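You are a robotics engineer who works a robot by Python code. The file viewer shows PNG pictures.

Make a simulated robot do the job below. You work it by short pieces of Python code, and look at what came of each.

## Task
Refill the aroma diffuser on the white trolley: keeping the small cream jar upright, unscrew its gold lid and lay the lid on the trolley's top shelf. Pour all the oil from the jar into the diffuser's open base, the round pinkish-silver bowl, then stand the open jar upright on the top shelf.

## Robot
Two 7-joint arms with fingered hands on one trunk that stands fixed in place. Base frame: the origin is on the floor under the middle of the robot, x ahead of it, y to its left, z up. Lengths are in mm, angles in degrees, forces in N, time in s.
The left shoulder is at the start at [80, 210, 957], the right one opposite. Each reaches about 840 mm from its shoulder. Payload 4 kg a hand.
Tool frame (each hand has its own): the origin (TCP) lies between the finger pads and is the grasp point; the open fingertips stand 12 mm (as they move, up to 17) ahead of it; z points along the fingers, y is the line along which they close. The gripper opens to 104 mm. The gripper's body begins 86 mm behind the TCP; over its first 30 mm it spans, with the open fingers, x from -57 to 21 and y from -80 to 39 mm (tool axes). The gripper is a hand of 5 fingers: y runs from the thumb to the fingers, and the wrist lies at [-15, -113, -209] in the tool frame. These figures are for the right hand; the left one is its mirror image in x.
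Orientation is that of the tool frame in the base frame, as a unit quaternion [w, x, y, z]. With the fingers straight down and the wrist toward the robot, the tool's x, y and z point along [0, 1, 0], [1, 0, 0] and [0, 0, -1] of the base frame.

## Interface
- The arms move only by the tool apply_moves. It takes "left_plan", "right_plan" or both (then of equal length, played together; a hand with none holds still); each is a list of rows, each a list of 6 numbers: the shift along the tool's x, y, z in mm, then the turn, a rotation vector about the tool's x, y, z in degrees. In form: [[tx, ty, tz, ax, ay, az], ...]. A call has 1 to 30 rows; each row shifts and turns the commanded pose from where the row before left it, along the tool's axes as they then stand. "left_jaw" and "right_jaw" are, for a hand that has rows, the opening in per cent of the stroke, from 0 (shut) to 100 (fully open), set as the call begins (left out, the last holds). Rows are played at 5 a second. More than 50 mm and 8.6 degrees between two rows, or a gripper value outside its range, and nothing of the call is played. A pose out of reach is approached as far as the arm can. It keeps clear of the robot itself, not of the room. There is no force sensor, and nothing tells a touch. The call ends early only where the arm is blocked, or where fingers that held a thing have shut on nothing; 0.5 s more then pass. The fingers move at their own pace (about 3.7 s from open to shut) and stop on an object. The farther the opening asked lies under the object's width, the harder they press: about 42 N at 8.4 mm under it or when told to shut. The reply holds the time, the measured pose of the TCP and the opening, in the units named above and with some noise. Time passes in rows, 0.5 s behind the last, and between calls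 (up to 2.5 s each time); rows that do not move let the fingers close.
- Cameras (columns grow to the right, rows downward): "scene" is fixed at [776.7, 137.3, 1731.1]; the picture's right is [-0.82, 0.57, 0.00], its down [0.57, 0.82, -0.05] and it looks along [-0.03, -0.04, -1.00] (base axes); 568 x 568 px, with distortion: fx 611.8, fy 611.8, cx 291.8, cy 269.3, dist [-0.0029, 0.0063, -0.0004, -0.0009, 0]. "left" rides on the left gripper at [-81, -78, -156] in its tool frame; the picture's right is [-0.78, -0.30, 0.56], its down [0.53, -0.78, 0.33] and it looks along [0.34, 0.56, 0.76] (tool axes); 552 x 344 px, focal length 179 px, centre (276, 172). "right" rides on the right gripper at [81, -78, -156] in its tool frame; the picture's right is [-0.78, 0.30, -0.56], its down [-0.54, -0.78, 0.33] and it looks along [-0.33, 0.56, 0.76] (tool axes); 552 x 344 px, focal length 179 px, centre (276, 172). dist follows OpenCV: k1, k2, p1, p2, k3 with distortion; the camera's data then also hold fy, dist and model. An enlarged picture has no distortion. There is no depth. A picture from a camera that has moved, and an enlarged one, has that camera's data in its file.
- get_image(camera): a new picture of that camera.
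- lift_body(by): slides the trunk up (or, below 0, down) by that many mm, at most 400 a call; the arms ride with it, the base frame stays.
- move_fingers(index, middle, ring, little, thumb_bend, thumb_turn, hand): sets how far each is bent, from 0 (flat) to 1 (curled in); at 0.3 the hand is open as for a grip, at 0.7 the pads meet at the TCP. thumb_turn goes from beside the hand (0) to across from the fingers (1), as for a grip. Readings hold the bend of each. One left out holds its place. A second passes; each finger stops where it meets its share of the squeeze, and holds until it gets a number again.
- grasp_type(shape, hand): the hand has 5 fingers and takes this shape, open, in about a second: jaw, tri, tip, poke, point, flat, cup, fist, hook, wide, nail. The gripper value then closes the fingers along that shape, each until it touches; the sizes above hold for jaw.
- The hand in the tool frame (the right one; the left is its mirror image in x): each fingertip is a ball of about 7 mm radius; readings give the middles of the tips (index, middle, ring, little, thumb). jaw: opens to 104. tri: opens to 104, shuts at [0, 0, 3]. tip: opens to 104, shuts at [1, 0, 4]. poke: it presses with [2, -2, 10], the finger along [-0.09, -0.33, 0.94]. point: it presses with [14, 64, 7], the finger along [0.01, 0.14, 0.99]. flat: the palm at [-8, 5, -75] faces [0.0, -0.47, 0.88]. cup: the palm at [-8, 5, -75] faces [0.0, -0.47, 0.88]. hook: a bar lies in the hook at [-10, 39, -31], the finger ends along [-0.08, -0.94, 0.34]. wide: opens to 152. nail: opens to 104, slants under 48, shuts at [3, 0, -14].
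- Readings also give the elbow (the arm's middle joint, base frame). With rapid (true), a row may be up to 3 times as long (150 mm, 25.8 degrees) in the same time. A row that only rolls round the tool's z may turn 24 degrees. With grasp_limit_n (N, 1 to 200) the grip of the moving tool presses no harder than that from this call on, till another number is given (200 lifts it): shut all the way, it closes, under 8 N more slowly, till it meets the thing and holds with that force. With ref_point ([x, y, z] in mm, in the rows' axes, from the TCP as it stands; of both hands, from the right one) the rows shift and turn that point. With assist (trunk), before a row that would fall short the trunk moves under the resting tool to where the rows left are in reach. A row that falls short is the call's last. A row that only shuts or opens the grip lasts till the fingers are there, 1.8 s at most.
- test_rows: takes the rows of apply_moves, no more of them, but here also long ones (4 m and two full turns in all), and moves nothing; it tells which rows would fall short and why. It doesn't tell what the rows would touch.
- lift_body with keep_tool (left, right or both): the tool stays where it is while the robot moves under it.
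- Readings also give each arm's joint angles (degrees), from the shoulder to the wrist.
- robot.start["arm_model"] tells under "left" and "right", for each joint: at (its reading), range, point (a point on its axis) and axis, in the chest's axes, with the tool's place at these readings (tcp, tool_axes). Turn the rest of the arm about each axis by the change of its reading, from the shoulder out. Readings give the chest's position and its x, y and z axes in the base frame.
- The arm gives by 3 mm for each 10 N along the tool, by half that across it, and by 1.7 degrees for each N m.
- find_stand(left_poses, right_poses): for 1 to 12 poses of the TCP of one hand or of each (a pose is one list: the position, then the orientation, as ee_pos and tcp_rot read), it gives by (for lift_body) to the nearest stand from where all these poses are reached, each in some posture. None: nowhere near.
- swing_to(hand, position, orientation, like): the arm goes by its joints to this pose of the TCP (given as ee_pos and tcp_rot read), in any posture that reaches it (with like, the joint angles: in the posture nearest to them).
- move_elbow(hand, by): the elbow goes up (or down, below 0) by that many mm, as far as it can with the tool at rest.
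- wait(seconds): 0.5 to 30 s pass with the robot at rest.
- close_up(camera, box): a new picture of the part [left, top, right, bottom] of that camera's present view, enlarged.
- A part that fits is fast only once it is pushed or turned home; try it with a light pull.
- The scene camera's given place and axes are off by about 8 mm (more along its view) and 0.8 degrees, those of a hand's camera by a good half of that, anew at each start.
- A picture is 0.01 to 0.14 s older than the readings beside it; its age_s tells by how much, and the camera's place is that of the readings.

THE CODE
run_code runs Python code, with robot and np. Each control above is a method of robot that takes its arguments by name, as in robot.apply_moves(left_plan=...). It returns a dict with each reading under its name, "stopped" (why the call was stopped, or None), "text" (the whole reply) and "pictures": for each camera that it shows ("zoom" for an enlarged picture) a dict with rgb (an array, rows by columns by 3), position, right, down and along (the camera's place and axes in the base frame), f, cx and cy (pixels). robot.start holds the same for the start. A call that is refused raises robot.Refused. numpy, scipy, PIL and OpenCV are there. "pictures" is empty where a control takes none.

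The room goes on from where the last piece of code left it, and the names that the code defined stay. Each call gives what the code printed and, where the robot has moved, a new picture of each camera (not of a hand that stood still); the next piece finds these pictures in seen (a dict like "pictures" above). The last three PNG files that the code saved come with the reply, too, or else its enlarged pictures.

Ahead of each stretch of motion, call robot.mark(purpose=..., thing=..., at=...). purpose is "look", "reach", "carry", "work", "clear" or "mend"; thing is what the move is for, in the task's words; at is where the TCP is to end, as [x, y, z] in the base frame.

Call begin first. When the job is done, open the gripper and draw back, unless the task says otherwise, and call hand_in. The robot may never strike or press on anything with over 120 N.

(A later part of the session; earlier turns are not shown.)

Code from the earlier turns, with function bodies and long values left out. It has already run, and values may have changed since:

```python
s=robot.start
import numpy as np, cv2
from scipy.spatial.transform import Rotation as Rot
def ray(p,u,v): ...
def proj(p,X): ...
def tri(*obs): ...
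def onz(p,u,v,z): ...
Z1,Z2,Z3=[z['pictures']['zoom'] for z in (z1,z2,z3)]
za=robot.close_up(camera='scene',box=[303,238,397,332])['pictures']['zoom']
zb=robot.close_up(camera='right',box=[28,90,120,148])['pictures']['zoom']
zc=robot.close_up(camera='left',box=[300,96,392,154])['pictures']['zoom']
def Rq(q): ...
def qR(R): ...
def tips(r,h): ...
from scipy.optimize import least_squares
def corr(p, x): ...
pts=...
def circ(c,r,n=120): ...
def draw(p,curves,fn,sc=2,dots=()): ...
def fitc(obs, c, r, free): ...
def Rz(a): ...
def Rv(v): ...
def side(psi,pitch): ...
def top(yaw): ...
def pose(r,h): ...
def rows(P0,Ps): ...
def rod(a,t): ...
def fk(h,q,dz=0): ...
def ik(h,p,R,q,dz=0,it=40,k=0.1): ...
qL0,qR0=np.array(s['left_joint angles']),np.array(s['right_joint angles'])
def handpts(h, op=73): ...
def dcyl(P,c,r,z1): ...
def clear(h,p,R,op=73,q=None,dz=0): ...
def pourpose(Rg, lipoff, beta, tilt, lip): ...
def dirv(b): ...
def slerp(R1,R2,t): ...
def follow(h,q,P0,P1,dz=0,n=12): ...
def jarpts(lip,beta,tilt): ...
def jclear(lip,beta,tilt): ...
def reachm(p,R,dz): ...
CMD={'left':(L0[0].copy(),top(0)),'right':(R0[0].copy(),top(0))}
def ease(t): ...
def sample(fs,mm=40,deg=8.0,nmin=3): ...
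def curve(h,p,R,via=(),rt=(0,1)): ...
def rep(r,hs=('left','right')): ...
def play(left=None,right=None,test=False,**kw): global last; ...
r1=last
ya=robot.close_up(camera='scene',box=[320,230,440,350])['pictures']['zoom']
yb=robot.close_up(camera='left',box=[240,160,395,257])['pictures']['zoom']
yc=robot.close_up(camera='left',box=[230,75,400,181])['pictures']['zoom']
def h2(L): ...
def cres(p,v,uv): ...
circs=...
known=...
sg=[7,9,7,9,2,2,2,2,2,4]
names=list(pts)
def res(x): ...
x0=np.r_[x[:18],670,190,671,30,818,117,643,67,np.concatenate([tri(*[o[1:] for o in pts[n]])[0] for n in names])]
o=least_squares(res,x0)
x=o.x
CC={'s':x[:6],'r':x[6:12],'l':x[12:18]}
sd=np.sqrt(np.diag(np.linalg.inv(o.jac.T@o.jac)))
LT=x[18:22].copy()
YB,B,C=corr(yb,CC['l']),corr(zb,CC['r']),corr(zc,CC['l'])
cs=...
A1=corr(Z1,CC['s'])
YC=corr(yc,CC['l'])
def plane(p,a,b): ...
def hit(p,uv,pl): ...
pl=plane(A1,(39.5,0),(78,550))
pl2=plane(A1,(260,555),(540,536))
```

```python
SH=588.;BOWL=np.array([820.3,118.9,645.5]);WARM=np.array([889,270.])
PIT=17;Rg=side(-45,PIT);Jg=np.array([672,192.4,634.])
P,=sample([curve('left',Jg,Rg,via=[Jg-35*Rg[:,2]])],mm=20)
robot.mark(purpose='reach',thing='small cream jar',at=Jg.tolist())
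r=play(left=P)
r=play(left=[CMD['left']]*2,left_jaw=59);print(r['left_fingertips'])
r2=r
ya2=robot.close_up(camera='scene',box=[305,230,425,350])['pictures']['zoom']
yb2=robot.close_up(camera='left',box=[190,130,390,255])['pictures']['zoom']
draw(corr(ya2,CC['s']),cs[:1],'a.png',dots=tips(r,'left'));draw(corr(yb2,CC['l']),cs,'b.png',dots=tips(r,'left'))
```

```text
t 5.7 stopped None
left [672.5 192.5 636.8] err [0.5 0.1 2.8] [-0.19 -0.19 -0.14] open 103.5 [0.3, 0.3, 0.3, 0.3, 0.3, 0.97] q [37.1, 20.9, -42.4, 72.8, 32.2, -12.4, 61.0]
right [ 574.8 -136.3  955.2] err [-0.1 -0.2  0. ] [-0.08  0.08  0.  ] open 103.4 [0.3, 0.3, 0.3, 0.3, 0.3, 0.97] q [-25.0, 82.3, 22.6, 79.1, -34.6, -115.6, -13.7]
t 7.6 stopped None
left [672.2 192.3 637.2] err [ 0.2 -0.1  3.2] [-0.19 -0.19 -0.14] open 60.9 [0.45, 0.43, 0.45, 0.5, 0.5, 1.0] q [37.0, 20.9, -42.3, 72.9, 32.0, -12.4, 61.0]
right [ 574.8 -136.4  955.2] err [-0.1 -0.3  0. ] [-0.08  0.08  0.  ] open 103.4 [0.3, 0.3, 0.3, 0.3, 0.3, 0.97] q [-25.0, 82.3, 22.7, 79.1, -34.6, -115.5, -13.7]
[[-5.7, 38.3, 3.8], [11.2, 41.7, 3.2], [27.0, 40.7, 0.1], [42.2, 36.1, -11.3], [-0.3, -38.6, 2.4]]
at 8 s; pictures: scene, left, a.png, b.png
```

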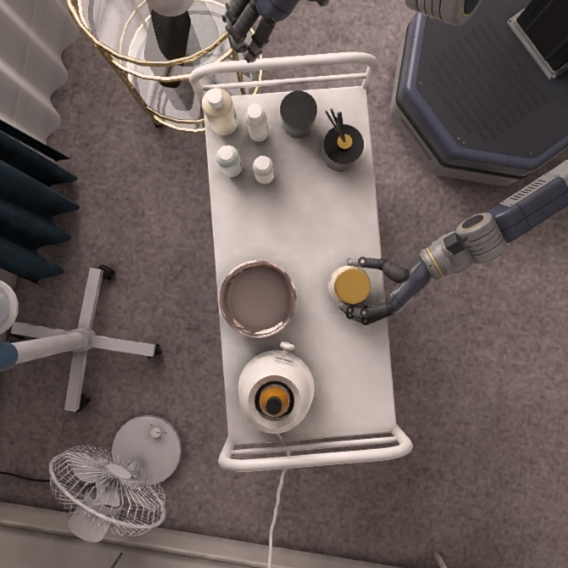

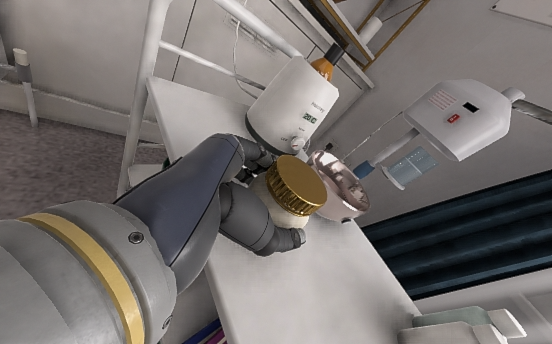

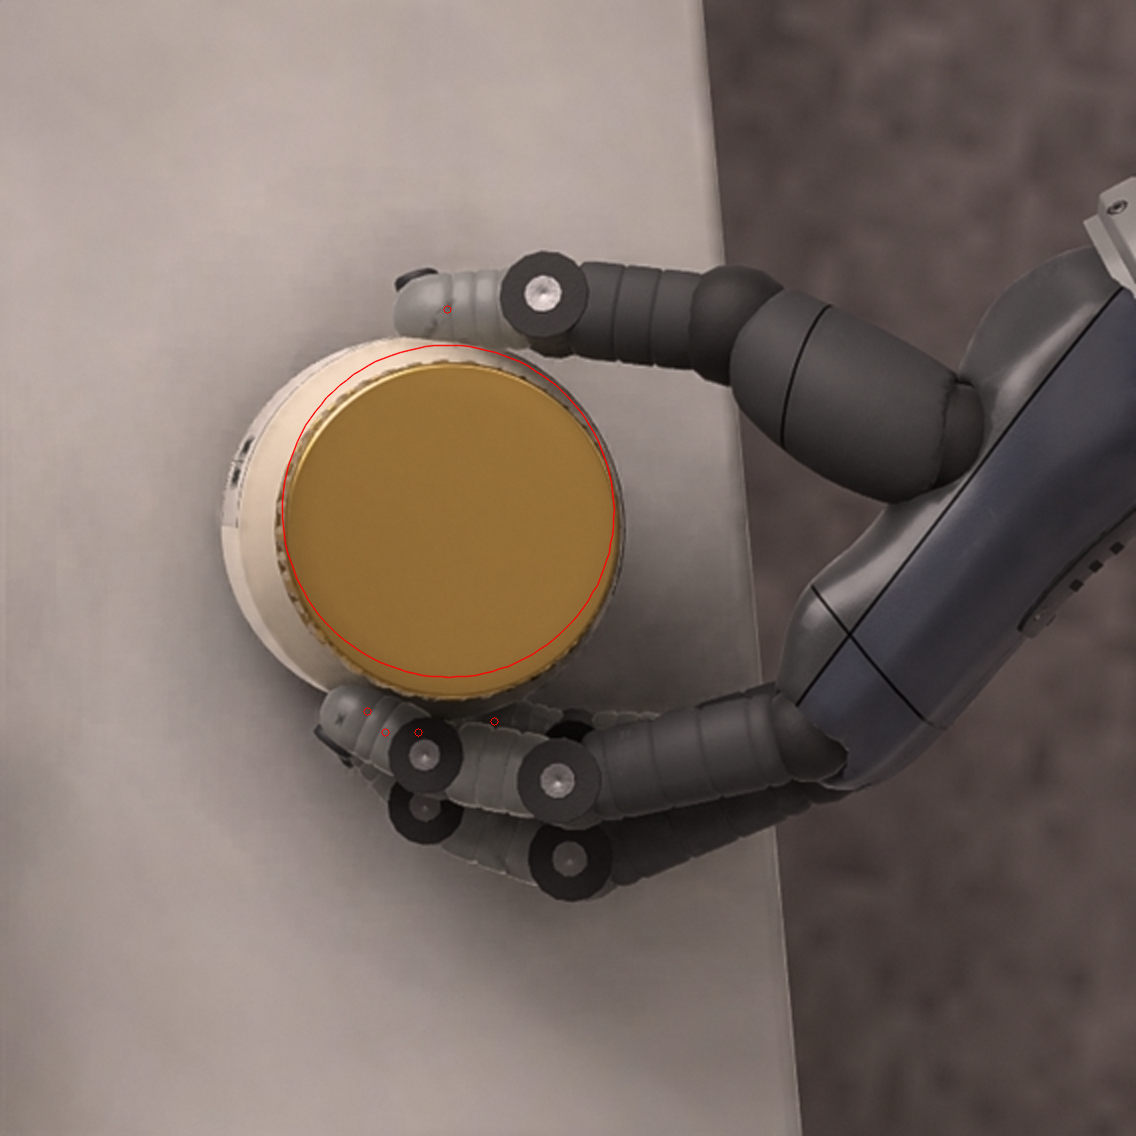

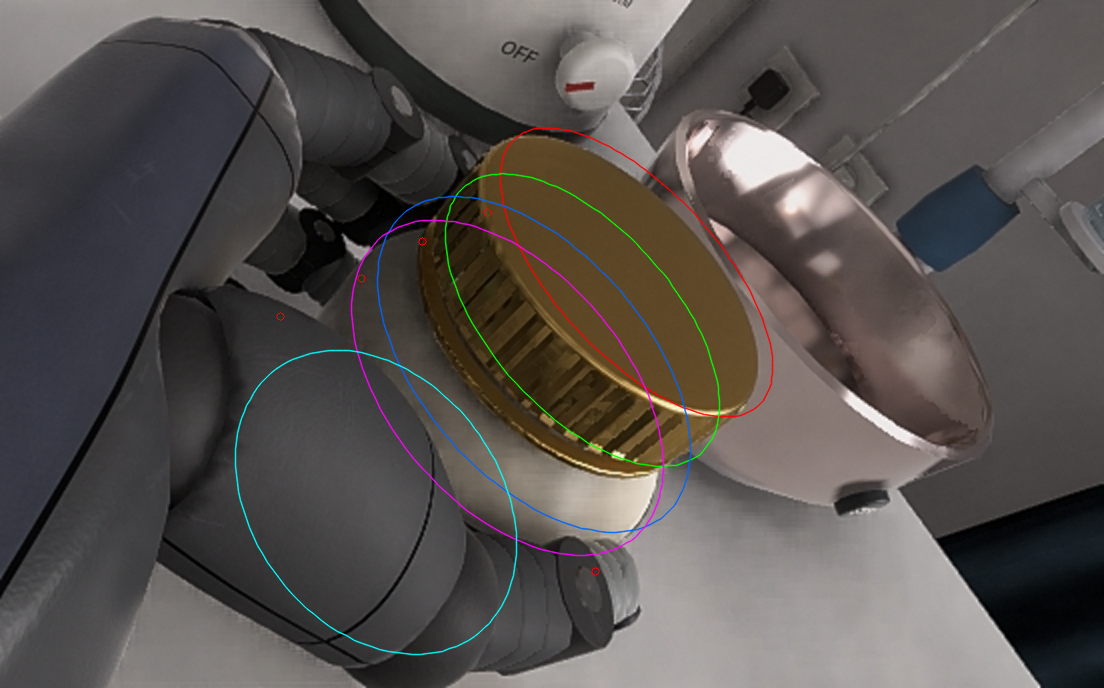

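```python
BW=x[22:26].copy();LM={n:x[26+3*i:29+3*i].copy() for i,n in enumerate(names)}
YB2=corr(yb2,CC['l'])
print('red',proj(YB2,LM['red'])*2, 'seen (580,87)')
def circ3(c,n,r,k=361):
    n=n/np.linalg.norm(n);a=np.cross(n,[0.3,1,0.1]);a/=np.linalg.norm(a);b=np.cross(n,a);t=np.linspace(0,2*np.pi,k)[:,None];return c+r*(np.cos(t)*a+np.sin(t)*b)
def cres3(p,Cv,uv):
    q=proj(p,Cv);o=[]
    for w in uv:
        w=np.array(w,float);i=np.argmin(np.linalg.norm((q[:-1]+q[1:])/2-w,axis=1));t=q[i+1]-q[i];t/=np.linalg.norm(t);d=w-q[i];o.append(t[0]*d[1]-t[1]*d[0])
    return o
def fit3(obs,c,n0=np.array([0,0,1.])):
    # obs: (pic, depth below top, radius, uv)
    def nn(y): return Rv([y[3],y[4],0])@n0
    def f(y): return np.concatenate([cres3(p,circ3(y[:3]-d*nn(y),nn(y),r),uv) for p,d,r,uv in obs])
    o=least_squares(f,np.r_[c,.1,.1]);return o.x[:3],nn(o.x),np.abs(o.fun).max().round(1)
uvl=h2([(520,136),(479,180),(515,270),(610,367),(715,412),(759,365),(725,275),(630,180)])
c,n,e=fit3([(YB2,0,30.1,uvl)],LT[:3]);print(c,n*57.3,e)
p,R=pose(r2,'left');print('tool',R.T@(c-p),R.T@n, R.T@[0,0,1])
print(fit3([(YB,0,30.1,circs['lid'][3][2])],LT[:3]))
print(fitc([(corr(ya2,CC['s']),h2([(286,531),(452,364),(619,531),(452,698)]))],LT[:3],30.1,'xyr'))
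draw(YB2,[circ(BW[:3],BW[3]),circ3(c,n,30.1),circ3(c-14*n,n,31),circ3(c-35*n,n,36.3)],'b.png',dots=[LM['red']])
g=robot.get_image(camera='left');print(g['text'])
```

```text
red [[580.78  70.29]] seen (580,87)
[671.39 194.37 671.61] [ 2.47  2.39 57.2 ] 0.6
tool [-32.37   0.88 -11.86] [-0.96  0.06 -0.29] [-0.96  0.   -0.29]
(array([674.12, 191.42, 672.57]), array([-0.02,  0.  ,  1.  ]), np.float64(0.8))
(array([673.43, 195.93, 673.67,  30.24]), np.float64(0.1))
taken
at 8 s; pictures: b.png
```

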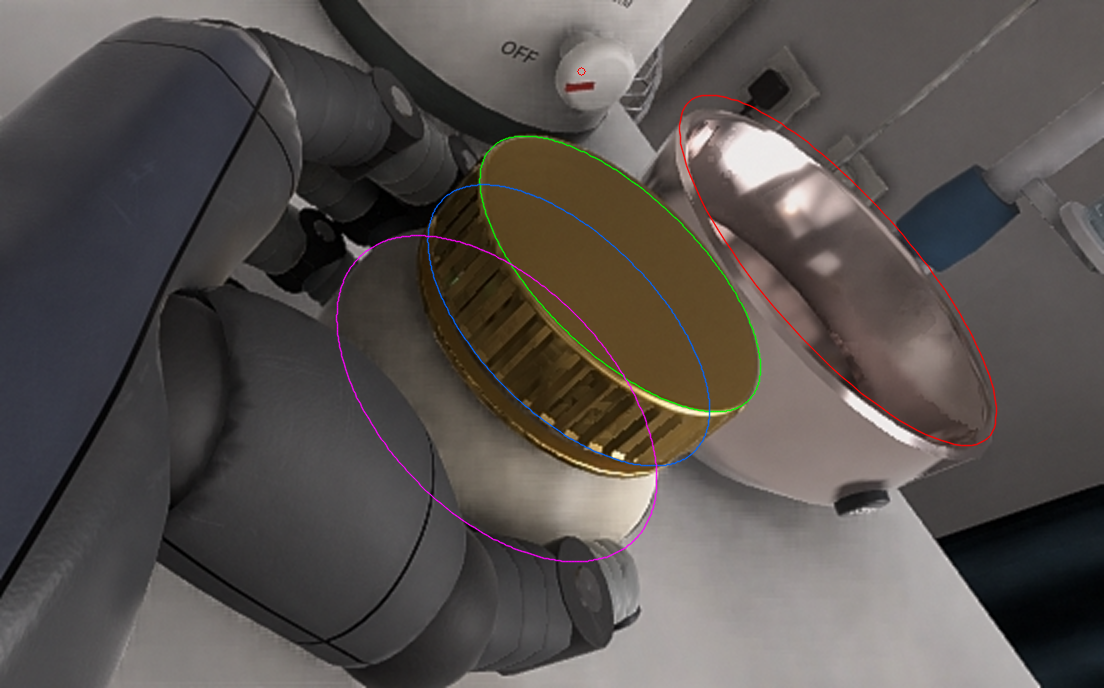

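```python
zb2=robot.close_up(camera='right',box=[22,88,114,146])['pictures']['zoom']
yb3=robot.close_up(camera='left',box=[245,190,337,248+10])['pictures']['zoom']
yb4=robot.close_up(camera='left',box=[215,140,307,198])['pictures']['zoom']
draw(corr(zb2,CC['r']),[],'a.png',dots=tips(r2,'left'));draw(yb3,[],'b.png');draw(yb4,[],'c.png')
for r_ in (s,r1,r2):print(fk('left',r_['left_joint angles'])[0]-r_['left_ee_pos'],r_['chest position'],r_['chest axes'])
print(yb3['position'],yb2['position'],yb['position'],pose(r1,'left')[0]+pose(r1,'left')[1]@[-81,-78,-156],p+R@[-81,-78,-156])
print(r2['text'])
```

```text
[-3.38 -0.78  1.2 ] [2.0, 1.3, 955.9] [[1.0, 0.0004, -0.0027], [-0.0004, 1.0, -0.0012], [0.0027, 0.0012, 1.0]]
[-2.07 -1.19  2.91] [1.9, 0.8, 955.8] [[1.0, 0.0, -0.0026], [0.0, 1.0, -0.0007], [0.0026, 0.0007, 1.0]]
[-1.84 -1.01  0.94] [3.2, 0.5, 956.1] [[1.0, 0.0, -0.0027], [0.0, 1.0, -0.0004], [0.0027, 0.0004, 1.0]]
[529.7 225.1 757.5] [529.7 225.1 757.5] [467.3 283.7 786.7] [464.86 282.93 784.24] [527.98 226.64 759.68]
t: 7.6
left_ee_pos: [672.2, 192.3, 637.2]
left_tcp_rot: [0.551, 0.308, 0.741, -0.229]
left_opening: 60.9
left_shape: jaw
left_bend: [0.45, 0.43, 0.45, 0.5, 0.5, 1.0]
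left_fingertips: [[-5.7, 38.3, 3.8], [11.2, 41.7, 3.2], [27.0, 40.7, 0.1], [42.2, 36.1, -11.3], [-0.3, -38.6, 2.4]]
left_joint angles: [37.0, 20.9, -42.3, 72.9, 32.0, -12.4, 61.0]
left_elbow: [145.5, 276.2, 670.4]
right_ee_pos: [574.8, -136.4, 955.2]
right_tcp_rot: [0.0, 0.707, 0.707, -0.001]
right_opening: 103.4
right_shape: jaw
right_bend: [0.3, 0.3, 0.3, 0.3, 0.3, 0.97]
right_fingertips: [[5.8, 58.4, 2.1], [-10.6, 58.6, 4.2], [-28.4, 59.1, 0.1], [-43.2, 57.3, -18.9], [0.2, -59.4, 2.1]]
right_joint angles: [-25.0, 82.3, 22.7, 79.1, -34.6, -115.5, -13.7]
right_elbow: [344.9, -77.9, 898.2]
left joints allow a turn about the tool's z of: [90.0, -160.0]
trunk travel left (down, up): [-332.0, 508.0]
chest position: [3.2, 0.5, 956.1]
chest axes: [[1.0, 0.0, -0.0027], [0.0, 1.0, -0.0004], [0.0027, 0.0004, 1.0]]
at 8 s; pictures: a.png, b.png, c.png
```

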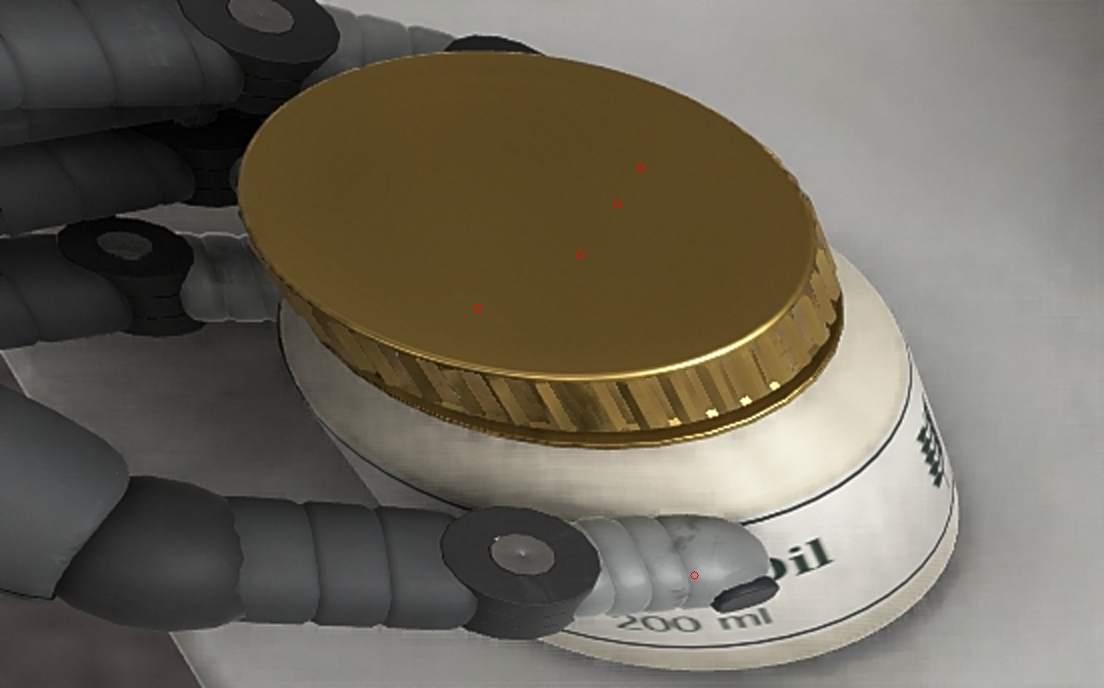

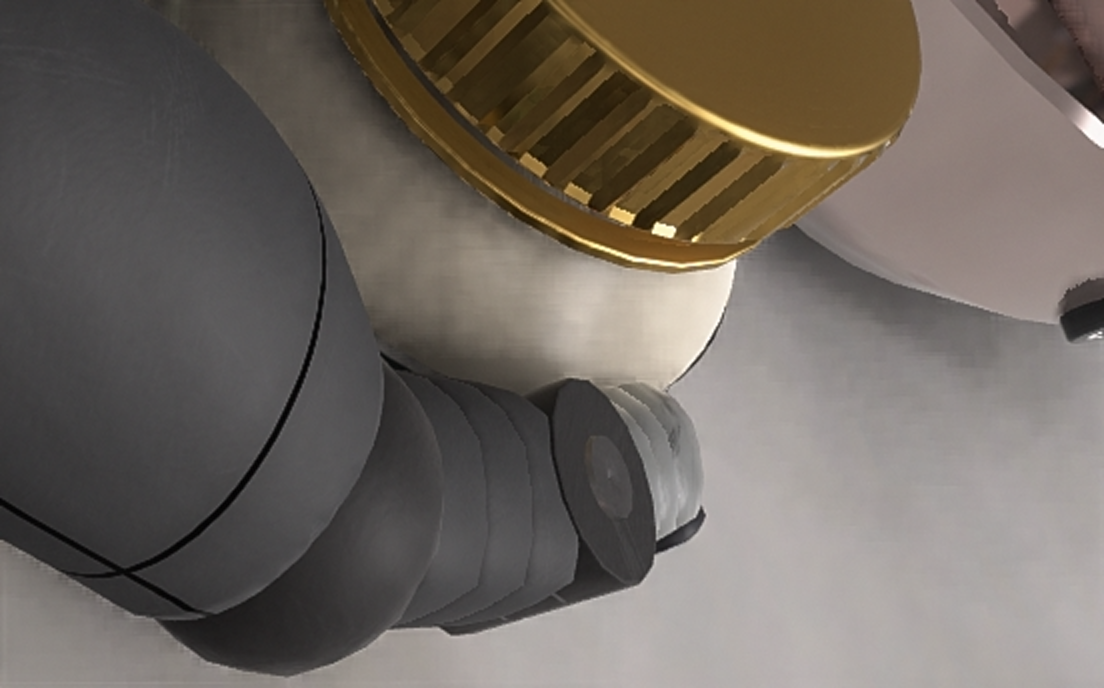

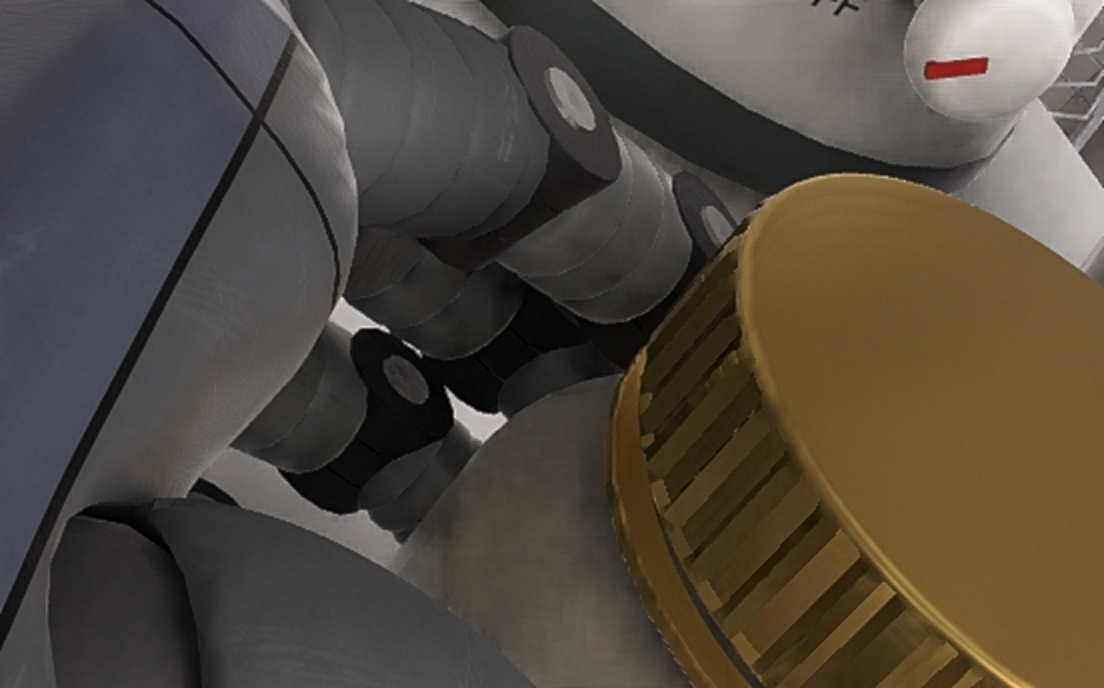

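```python
def Cm(p):return np.c_[p['right'],p['down'],p['along']]
for h,r_,p_ in(('left',s,zc),('left',r1,yb),('left',r2,yb2),('right',s,zb),('right',r2,zb2)):
    p,R=pose(r_,h);print(h,R.T@(p_['position']-p),np.degrees(Rot.from_matrix(R.T@Cm(p_)).as_rotvec()),'| fk',(lambda f:(f[1].T@(p_['position']-f[0]),np.degrees(Rot.from_matrix(f[1].T@Cm(p_)).as_rotvec())))(fk(h,r_[h+'_joint angles'])))
print(tri((corr(zb2,CC['r']),*h2([(718,562)])[0]),(corr(ya2,CC['s']),*h2([(428,307)])[0])),tips(r2,'left')[4])
B2=corr(zb2,CC['r']);YA2=corr(ya2,CC['s'])
ob=[(B2,0,30.1,h2([(239,190),(480,52),(811,240),(590,378),(350,315),(700,110)])),(YA2,0,30.1,h2([(286,531),(452,364),(619,531),(452,698)])),(B2,36,36.3,h2([(279,325),(400,484),(800,508),(911,380)])),(B2,78.5,36.3,h2([(700,647),(850,615),(940,530)]))]
c,n,e=fit3(ob,LT[:3]);print(c,n*57.3,e)
ob=[(B,0,30.1,circs['lid'][1][2]),(corr(za,CC['s']),0,30.1,circs['lid'][0][2]),(B,36,36.3,h2([(229,325),(340,478),(600,538),(760,501),(856,380)])),(B,78.5,36.3,h2([(640,642),(790,612),(885,525)]))]
c,n,e=fit3(ob,LT[:3]);print(c,n*57.3,e)
```

```text
left [ -80.52  -77.32 -155.58] [ -38.76  -38.57 -143.63] | fk (array([ -79.69,  -73.42, -154.65]), array([ -38.68,  -38.33, -143.68]))
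left [ -83.69  -75.72 -155.55] [ -38.66  -38.48 -143.56] | fk (array([ -81.39,  -73.17, -154.09]), array([ -38.81,  -38.48, -143.77]))
left [ -79.58  -77.87 -153.16] [ -38.44  -38.3  -143.67] | fk (array([ -79.46,  -75.4 , -152.25]), array([ -38.68,  -38.17, -143.86]))
right [  80.18  -80.72 -154.7 ] [-38.62  38.53 143.57] | fk (array([  81.49,  -76.95, -154.86]), array([-38.55,  38.31, 143.53]))
right [  82.08  -78.72 -155.21] [-38.63  38.42 143.64] | fk (array([  82.18,  -76.06, -154.32]), array([-38.61,  38.19, 143.68]))
(array([649.44, 161.02, 640.52]), [0.2, 0.2]) [646.52 163.38 636.79]
[673.55 196.35 676.25] [ 0.35  0.1  57.3 ] 4.2
[672.   192.37 673.44] [-0.53 -0.86 57.29] 3.7
at 8 s; pictures: none, as the robot has not moved
```

```python
CN={'left':(np.array([-81,-78,-156.]),Rv([-38.64,-38.47,-143.62])),'right':(np.array([81,-78,-156.]),Rv([-38.64,38.47,143.62]))}
def intool(h,pic):
    q=dict(pic);q['position']=CN[h][0].copy();q['right'],q['down'],q['along']=CN[h][1].T;return corr(q,CC[h[0]])
cT,nT,e=fit3([(intool('left',yb2),0,30.1,uvl)],np.array([-33,1,-14.]),Rg.T@[0,0,1]);print(cT,nT,e)
r=play(left=[CMD['left']]*2,left_jaw=50);print(r['left_fingertips'])
yb2b=robot.close_up(camera='left',box=[190,130,390,255])['pictures']['zoom']
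ya2b=robot.close_up(camera='scene',box=[305,230,425,350])['pictures']['zoom']
draw(intool('left',yb2b),[circ3(cT,nT,30.1)],'b.png');draw(corr(ya2b,CC['s']),[circ([673.43,195.93,673.67],30.2)],'a.png')
```

```text
[-33.49   1.13 -15.  ] [-0.96  0.06 -0.29] 0.6
t 8.7 stopped None
left [672.4 192.7 637.3] err [0.4 0.3 3.3] [-0.07 -0.31 -0.2 ] open 53.9 [0.46, 0.44, 0.45, 0.51, 0.55, 0.99] q [37.0, 20.9, -42.4, 72.8, 32.1, -12.3, 60.9]
right [ 574.8 -136.2  955.2] err [-0.1 -0.1  0. ] [-0.08  0.08  0.  ] open 103.4 [0.3, 0.3, 0.3, 0.3, 0.3, 0.97] q [-25.0, 82.3, 22.7, 79.1, -34.6, -115.5, -13.7]
[[-7.4, 38.0, 4.0], [11.1, 40.0, 4.2], [26.7, 39.9, -0.1], [41.9, 35.8, -12.5], [-0.8, -37.5, 3.1]]
at 9 s; pictures: scene, left, b.png, a.png
```

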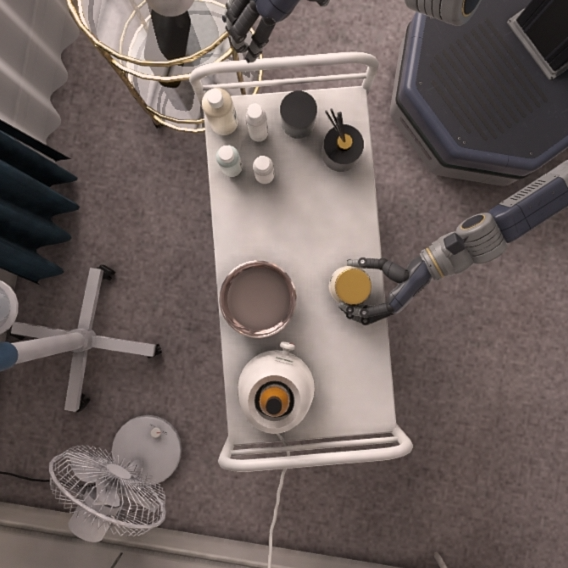

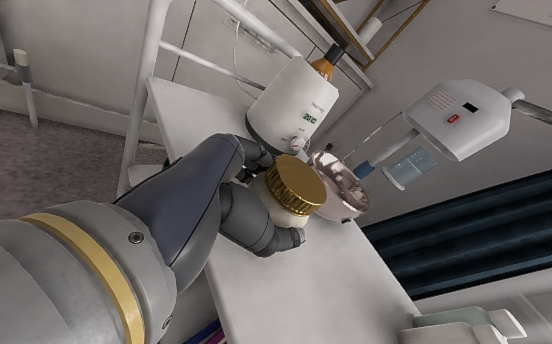

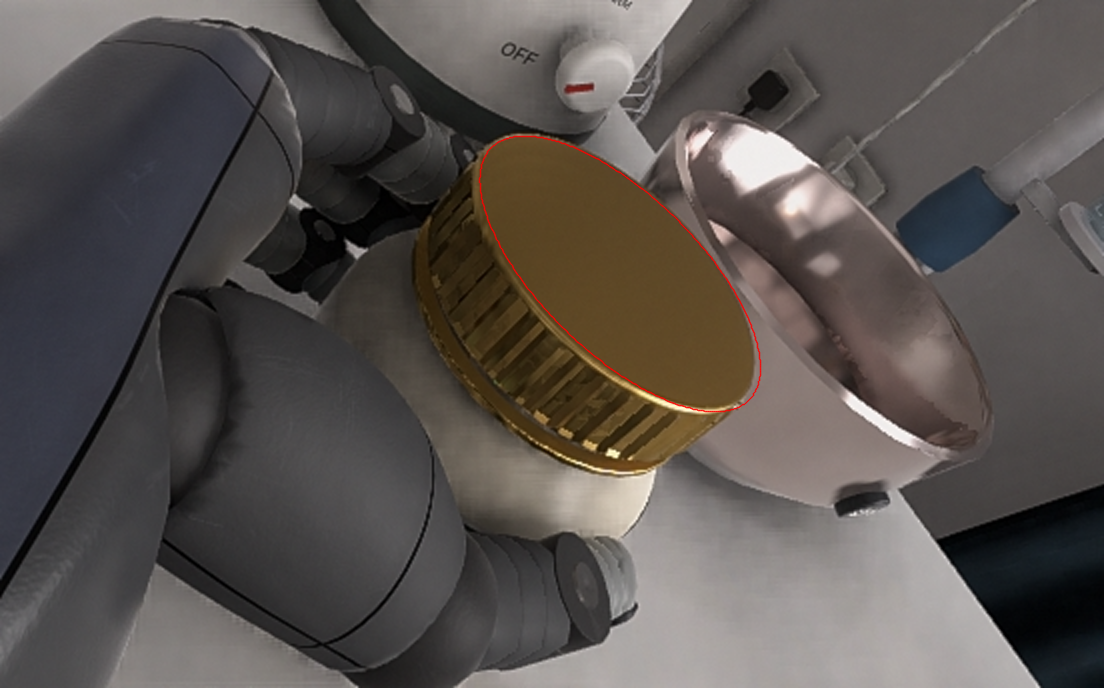

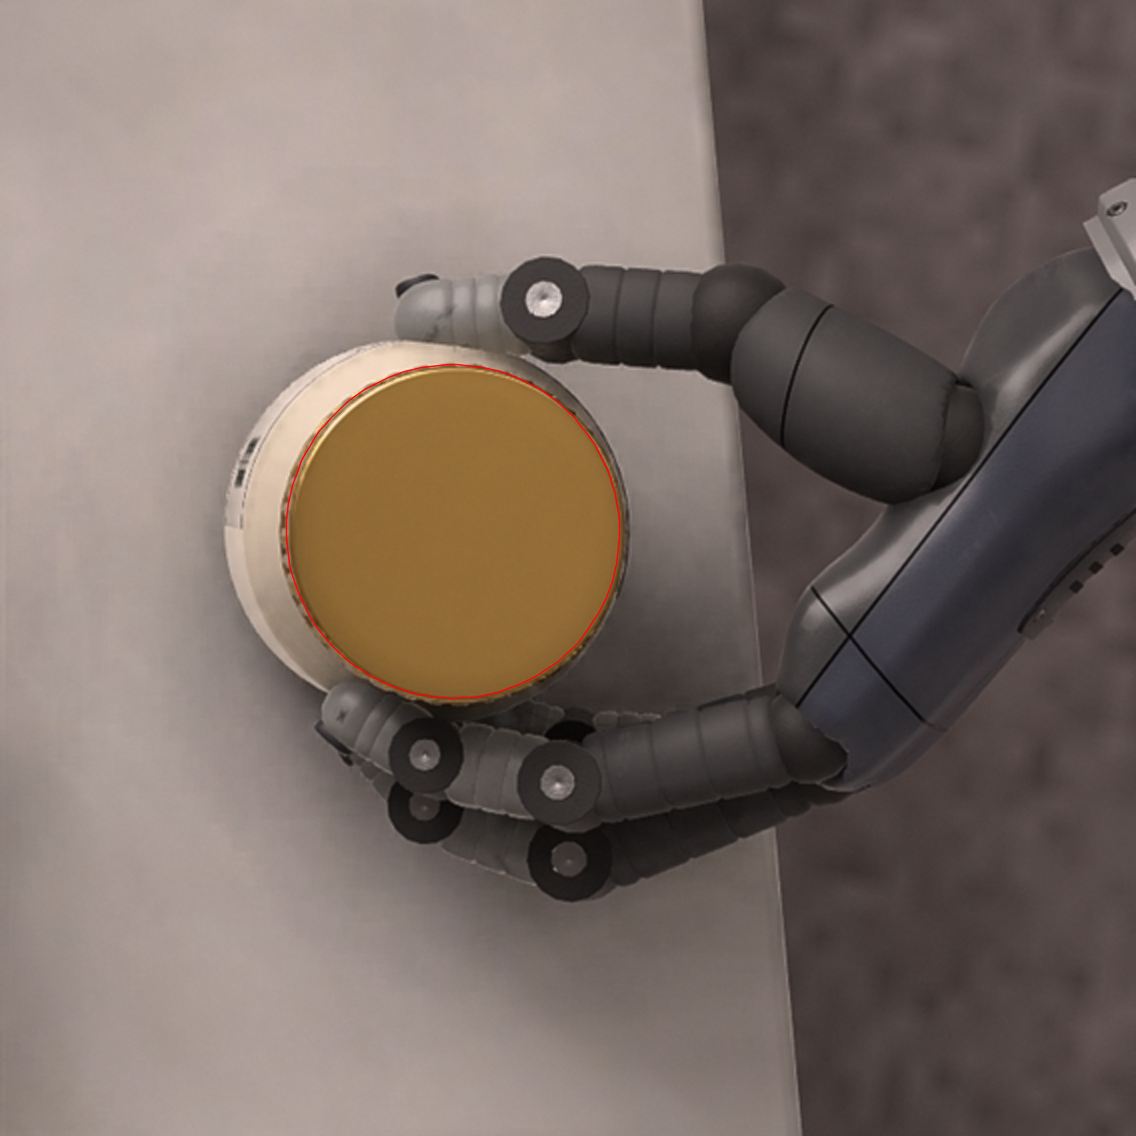

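```python
cT=cT+[0,0.6,-0.5]; nT=Rg.T@[0,0,1]+[0,0.035,0];nT/=np.linalg.norm(nT)
def align(a,b):
    v=np.cross(a,b);sn=np.linalg.norm(v);return np.eye(3) if sn<1e-9 else Rot.from_rotvec(v/sn*np.arctan2(sn,a@b)).as_matrix()
def hold(Ltop,psi):
    R=side(psi,PIT);R=align(R@nT,np.array([0,0,1.]))@R;return np.array(Ltop,float)-R@cT,R
for Lq,psi,y0,y1 in (([460,60,770],-65,-110,180),([450,70,750],-65,-105,185),([440,60,750],-65,-110,195),([440,40,760],-65,-120,195),([430,80,730],-65,-100,200),([420,30,760],-65,-130,210)):
    Lq=np.array(Lq,float);Lh=hold(Lq,psi);Lq=Lq-[0,0,4]
    Lp=[Lh];Rp=[(Lq+[0,0,60],top(y0)),(Lq,top(y0))]+[(Lq,top(y)) for y in np.linspace(y0,y1,21)[1:]]
    Lp=Lp*len(Rp)
    print(Lq,y0,y1);play(left=Lp,right=Rp,test=True)
    q=qR0;Pp=CMD['right'];out=[];cl=999
    for i,Pn in enumerate(Rp):
        q,e=follow('right',q,Pp,Pn,0,20 if i==0 else 2);Pp=Pn;out.append((q.round(),round(e)));cl=min(cl,clear('right',*Pn,62,q)['reed'])
    print('  ',out[1],out[11],out[-1],cl,clear('left',*Lh))
```

```text
[460.  60. 766.] -110 180
22 ["right hand would fall short: row 1, 2, 4 (row 1: the arm would meet the robot's body; short by 33.0 mm and 14.0 degrees; another posture of the arm reaches the last pose; with assist the robot looks for a place from which the rows are in reach)"]
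   (array([ -61.,   98.,  107.,   37., -135., -112.,  131.]), 0) (array([-79.,  73.,  70., 100., -48., -86., -46.]), 0) (array([ -39.,  103.,  140.,   29., -127., -115., -157.]), 0) 30 {'shelf': 108, 'bowl': 256, 'warm': 352, 'reed': 75, 'bott': 199}
[450.  70. 746.] -105 185
22 ["right hand would fall short: row 1, 5, 6, 7, 8, 9, 10, 11, 12, 13, 14, 15, 16, 17, 18, 19, 20, 21, 22 (row 1: the arm would meet the robot's body; short by 16.0 mm and 6.0 degrees; another posture of the arm reaches the last pose; with assist the robot looks for a place from which the rows are in reach)"]
   (array([ -65.,   91.,   92.,   40., -122., -112.,  125.]), 0) (array([-79.,  66.,  69., 101., -40., -89., -46.]), 0) (array([ -43.,  100.,  134.,   29., -123., -115., -162.]), 0) 45 {'shelf': 95, 'bowl': 260, 'warm': 358, 'reed': 76, 'bott': 208}
[440.  60. 746.] -110 195
22 ["right hand would fall short: row 1, 2, 5, 6, 7, 8, 9, 10, 11, 12, 13, 14, 15, 16, 17, 18, 19, 20, 21, 22 (row 1: the arm would meet the robot's body; short by 27.0 mm and 10.0 degrees; another posture of the arm reaches the last pose; with assist the robot looks for a place from which the rows are in reach)"]
   (array([ -66.,   92.,   94.,   44., -123., -113.,  128.]), 0) (array([-80.,  67.,  70., 104., -40., -91., -51.]), 0) (array([ -45.,  103.,  138.,   34., -133., -114., -172.]), 0) 45 {'shelf': 97, 'bowl': 271, 'warm': 371, 'reed': 72, 'bott': 210}
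[440.  40. 756.] -120 195
22 ["right hand would fall short: row 1, 2, 6, 7, 8, 9, 10, 11, 12, 13, 14, 15, 16, 17, 18, 19, 20, 21, 22 (row 1: the arm would meet the robot's body; short by 40.0 mm and 19.0 degrees; another posture of the arm reaches the last pose; with assist the robot looks for a place from which the rows are in reach)"]
   (array([ -63.,   96.,  103.,   45., -129., -113.,  135.]), 0) (array([-81.,  70.,  72., 107., -45., -89., -51.]), 0) (array([ -43.,  107.,  147.,   38., -143., -112., -172.]), 4) 33 {'shelf': 101, 'bowl': 275, 'warm': 379, 'reed': 63, 'bott': 201}
[430.  80. 726.] -100 200
22 ['right hand would fall short: row 5, 6, 7, 8, 9, 10, 11, 12, 13, 14, 15, 16, 17, 18, 19, 20, 21, 22 (row 5: the arm would meet the other arm; short by 0.0 mm and 10.0 degrees; another posture of the arm reaches the last pose; with assist the robot looks for a place from which the rows are in reach)']
   (array([ -71.,   85.,   83.,   45., -113., -112.,  120.]), 0) (array([-79.,  58.,  66., 102., -29., -94., -50.]), 0) (array([ -46.,  100.,  144.,   31., -138., -112., -172.]), 0) 37 {'shelf': 92, 'bowl': 276, 'warm': 373, 'reed': 85, 'bott': 228}
[420.  30. 756.] -130 210
22 ["right hand would fall short: row 1, 2, 3, 6, 7, 8, 9, 10, 11, 12, 13, 14, 15, 16, 17, 18, 19, 20, 21, 22 (row 1: the arm would meet the robot's body; short by 56.0 mm and 27.0 degrees; another posture of the arm reaches the last pose; with assist the robot looks for a place from which the rows are in reach)"]
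   (array([ -65.,   98.,  105.,   51., -128., -114.,  142.]), 0) (array([-83.,  71.,  74., 111., -45., -92., -56.]), 0) (array([ -43.,   99.,  147.,   22., -146., -115., -172.]), 73) 45 {'shelf': 107, 'bowl': 297, 'warm': 401, 'reed': 68, 'bott': 214}
at 9 s; pictures: scene
```

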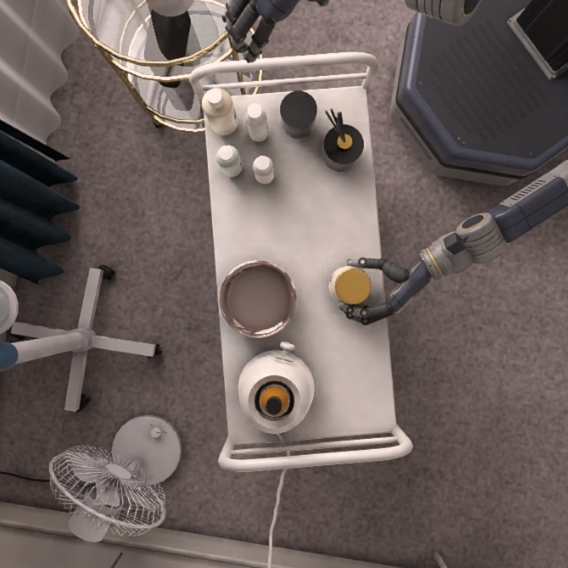

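```python
for Lq,psi,y0,y1 in (([460,70,730],-60,-85,185),([450,70,720],-60,-85,195),([450,70,720],-75,-85,195),([440,70,710],-70,-80,205),([440,70,710],-50,-80,205),([430,70,700],-70,-75,215),([470,80,730],-60,-70,170)):
    Lq=np.array(Lq,float);Lh=hold(Lq,psi);Lq=Lq-[0,0,4]
    Lp=[Lh];Rp=[(Lq+[0,0,50],top(y0)),(Lq,top(y0))]+[(Lq,top(y)) for y in np.linspace(y0,y1,29)[1:]]
    Lp=Lp*len(Rp)
    print(Lq,psi,y0,y1);play(left=Lp,right=Rp,test=True)
    print('  ',min(clear('right',*Pn,62)['reed'] for Pn in Rp),clear('left',*Lh))
```

```text
[460.  70. 726.] -60 -85 185
30 ['every row is in reach']
   25 {'shelf': 76, 'bowl': 248, 'warm': 350, 'reed': 68, 'bott': 201}
[450.  70. 716.] -60 -85 195
30 ['every row is in reach']
   22 {'shelf': 73, 'bowl': 257, 'warm': 359, 'reed': 69, 'bott': 208}
[450.  70. 716.] -75 -85 195
30 ['every row is in reach']
   22 {'shelf': 66, 'bowl': 253, 'warm': 352, 'reed': 58, 'bott': 200}
[440.  70. 706.] -70 -80 205
30 ['right hand would fall short: row 30 (row 30: joint 3, 7 at its end (1 is at the shoulder); short by 1.0 mm and 4.0 degrees; another posture of the arm reaches the last pose; with assist the robot looks for a place from which the rows are in reach)']
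   13 {'shelf': 66, 'bowl': 264, 'warm': 365, 'reed': 63, 'bott': 210}
[440.  70. 706.] -50 -80 205
30 ['right hand would fall short: row 30 (row 30: joint 3, 7 at its end (1 is at the shoulder); short by 1.0 mm and 4.0 degrees; another posture of the arm reaches the last pose; with assist the robot looks for a place from which the rows are in reach)']
   13 {'shelf': 75, 'bowl': 268, 'warm': 371, 'reed': 77, 'bott': 223}
[430.  70. 696.] -70 -75 215
30 ['every row is in reach']
   7 {'shelf': 64, 'bowl': 273, 'warm': 374, 'reed': 66, 'bott': 218}
[470.  80. 726.] -60 -70 170
30 ['every row is in reach']
   26 {'shelf': 74, 'bowl': 237, 'warm': 337, 'reed': 74, 'bott': 200}
at 9 s; pictures: scene
```

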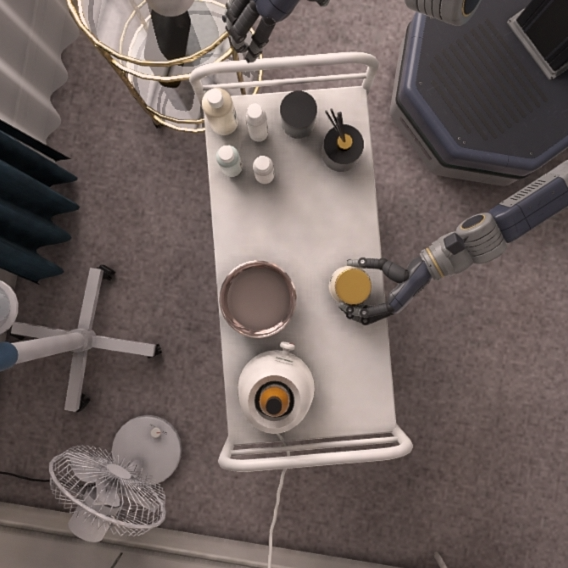

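```python
LQ=np.array([452,72,735.]);PSI=-55;Lh=hold(LQ,PSI);Y0=-85
PL,PR=sample([curve('left',*Lh,via=[[672,193,700],[520,150,702]],rt=(.15,1)),curve('right',LQ+[0,0,40],top(Y0),via=[[520,-40,960],[452,72,900]],rt=(0,.95))],mm=28,deg=7.5)
print([min(clear('left',*p).values()) for p in PL],[min(clear('right',*p).values()) for p in PR])
if play(left=PL,right=PR,test=True):
    robot.mark(purpose='carry',thing='small cream jar',at=Lh[0].tolist())
    r=play(left=PL,right=PR,right_jaw=76);r3=r;print(r['left_fingertips'],r['right_fingertips'])
    xa=robot.close_up(camera='left',box=[190,100,430,250])['pictures']['zoom']
    xb=robot.close_up(camera='right',box=[160,110,360,235+20])['pictures']['zoom']
    draw(intool('left',xa),[circ3(cT,nT,30.1),circ3(cT-14*nT,nT,31)],'a.png');draw(corr(xb,CC['r']),[circ(LQ,30.1),circ(LQ-[0,0,36],36.3)],'b.png',dots=tips(r,'right'))
```

```text
[7, 16, 25, 35, 43, 50, 56, 61, 66, 72, 78, 82, 85, 84, 77] [140, 134, 127, 121, 110, 101, 88, 74, 61, 55, 55, 59, 63, 67, 68]
15 ['every row is in reach']
t 13.3 stopped None
left [455.9  67.1 700.8] err [ 1.38 -0.52  2.4 ] [-0.42  0.11  0.04] open 53.4 [0.47, 0.44, 0.46, 0.52, 0.55, 0.99] q [30.5, -26.3, -30.6, 118.7, 35.7, -26.8, 28.1]
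right [451.3  71.3 775. ] err [-0.7 -0.7  0. ] [-0.23 -0.01 -0.07] open 80.2 [0.4, 0.4, 0.4, 0.39, 0.39, 0.99] q [-72.0, 82.3, 66.2, 51.1, -106.6, -112.4, 98.0]
[[-6.0, 37.2, 3.7], [12.0, 41.2, 4.3], [27.6, 39.1, 0.0], [43.2, 33.3, -12.3], [-0.8, -37.5, 3.1]] [[6.1, 46.2, 3.6], [-11.4, 46.3, 4.2], [-27.2, 46.6, 0.2], [-41.6, 49.3, -15.0], [0.3, -46.3, 3.1]]
at 13 s; pictures: scene, right, left, a.png, b.png
```

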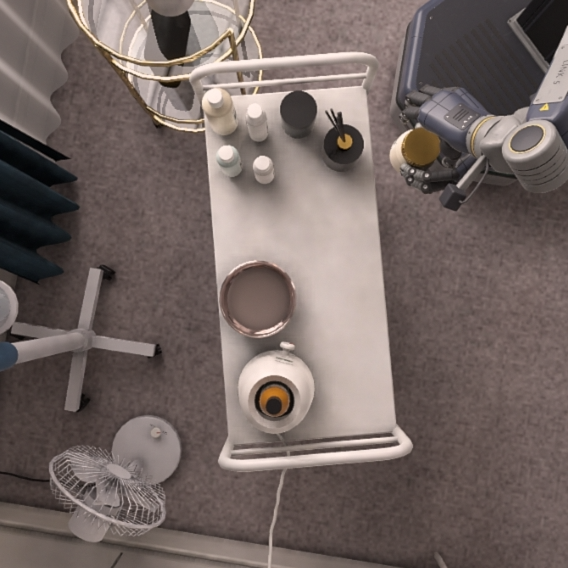

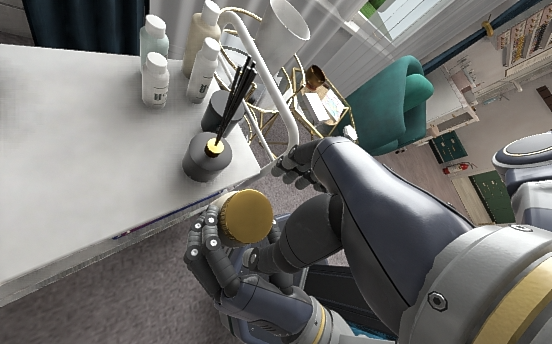

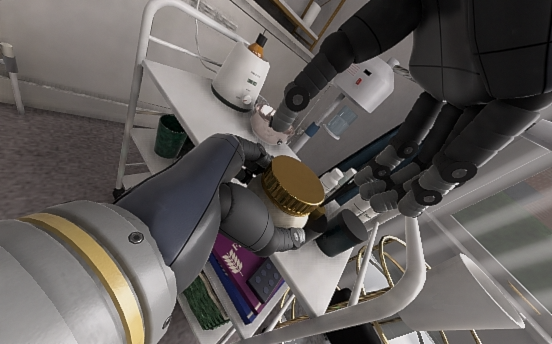

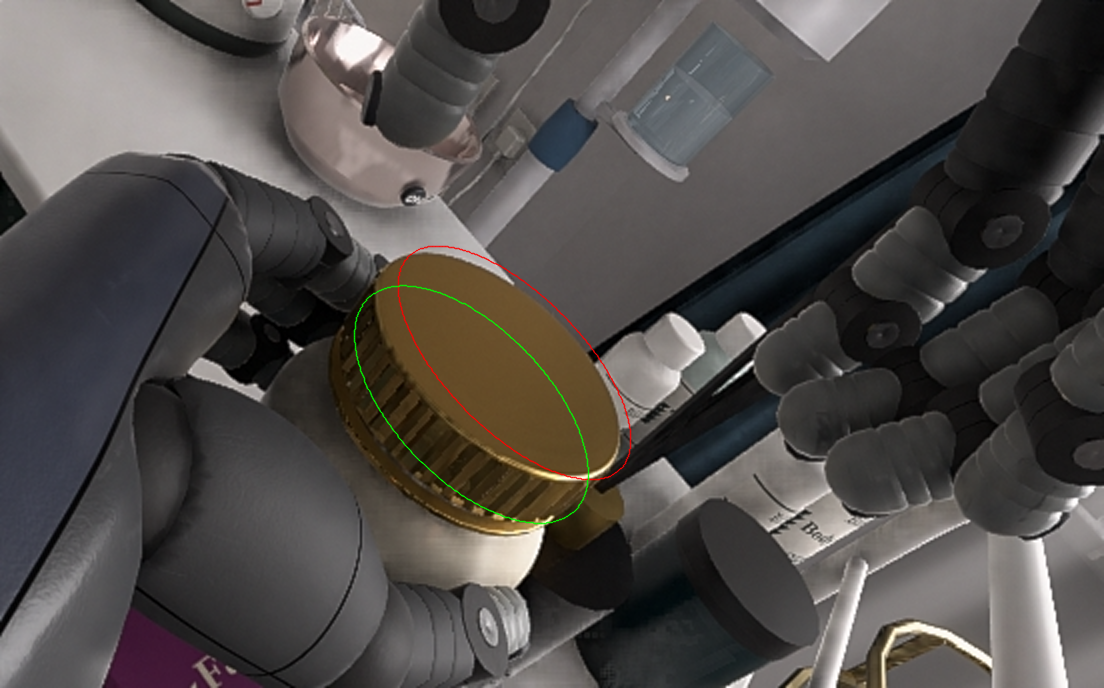

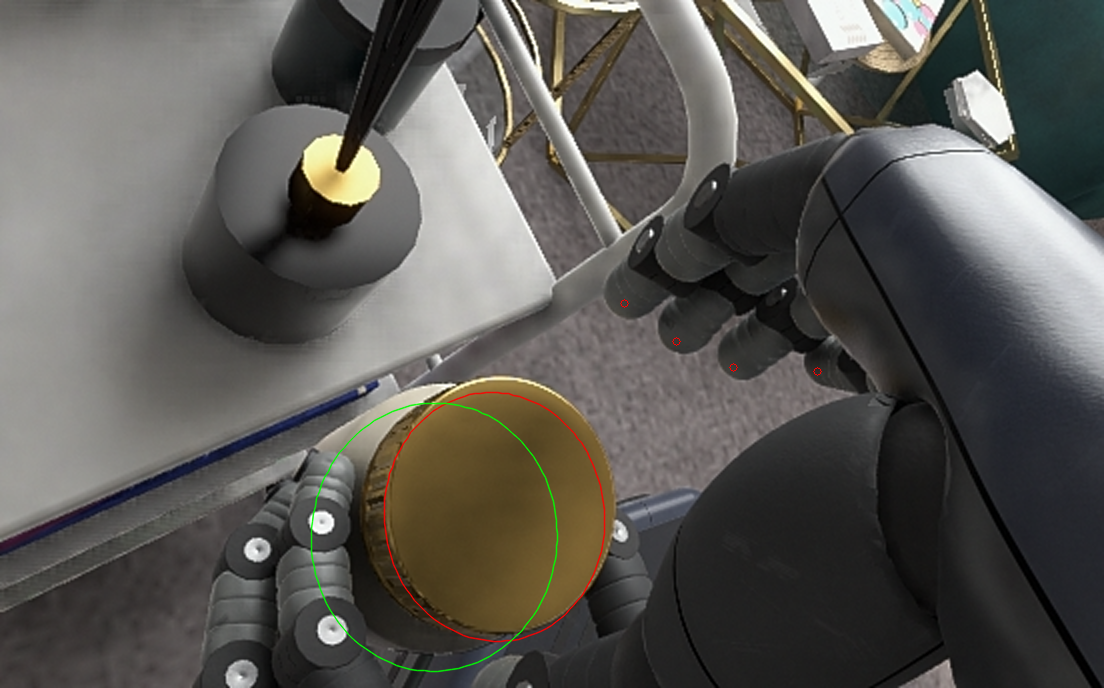

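```python
uv=h2([(415,253),(376,292),(405,360),(480,434),(580,475),(619,440),(590,367),(510,290)])
c1,n1,e=fit3([(intool('left',xa),0,30.1,uv)],cT,nT);print(cT,nT,'->',c1,n1,e)
p,R=pose(r3,'left');print('base',p+R@c1,R@n1*57.3)
robot.wait(seconds=2)
xa2=robot.close_up(camera='left',box=[235,145,365,226+10])['pictures']['zoom']
xb2=robot.close_up(camera='right',box=[175,180,295,275])['pictures']['zoom']
xs2=robot.close_up(camera='scene',box=[370,100,464,194])['pictures']['zoom']
draw(intool('left',xa2),[circ3(c1,n1,30.1),circ3(c1-14*n1,n1,31),circ3(c1-35*n1,n1,36.3)],'a.png')
cb,nb=p+R@c1,R@n1
cv=[circ3(cb,nb,30.1),circ3(cb-35*nb,nb,36.3),circ3(cb-80*nb,nb,36.3)]
draw(corr(xb2,CC['r']),cv,'b.png');draw(corr(xs2,CC['s']),cv,'c.png')
```

```text
[-33.49   1.73 -15.5 ] [-0.96  0.03 -0.29] -> [-30.86   2.18 -18.  ] [-0.95  0.1  -0.3 ] 0.1
base [452.05  74.61 735.58] [ 2.92  3.07 57.14]
at 15 s; pictures: scene, left, a.png, b.png, c.png
```

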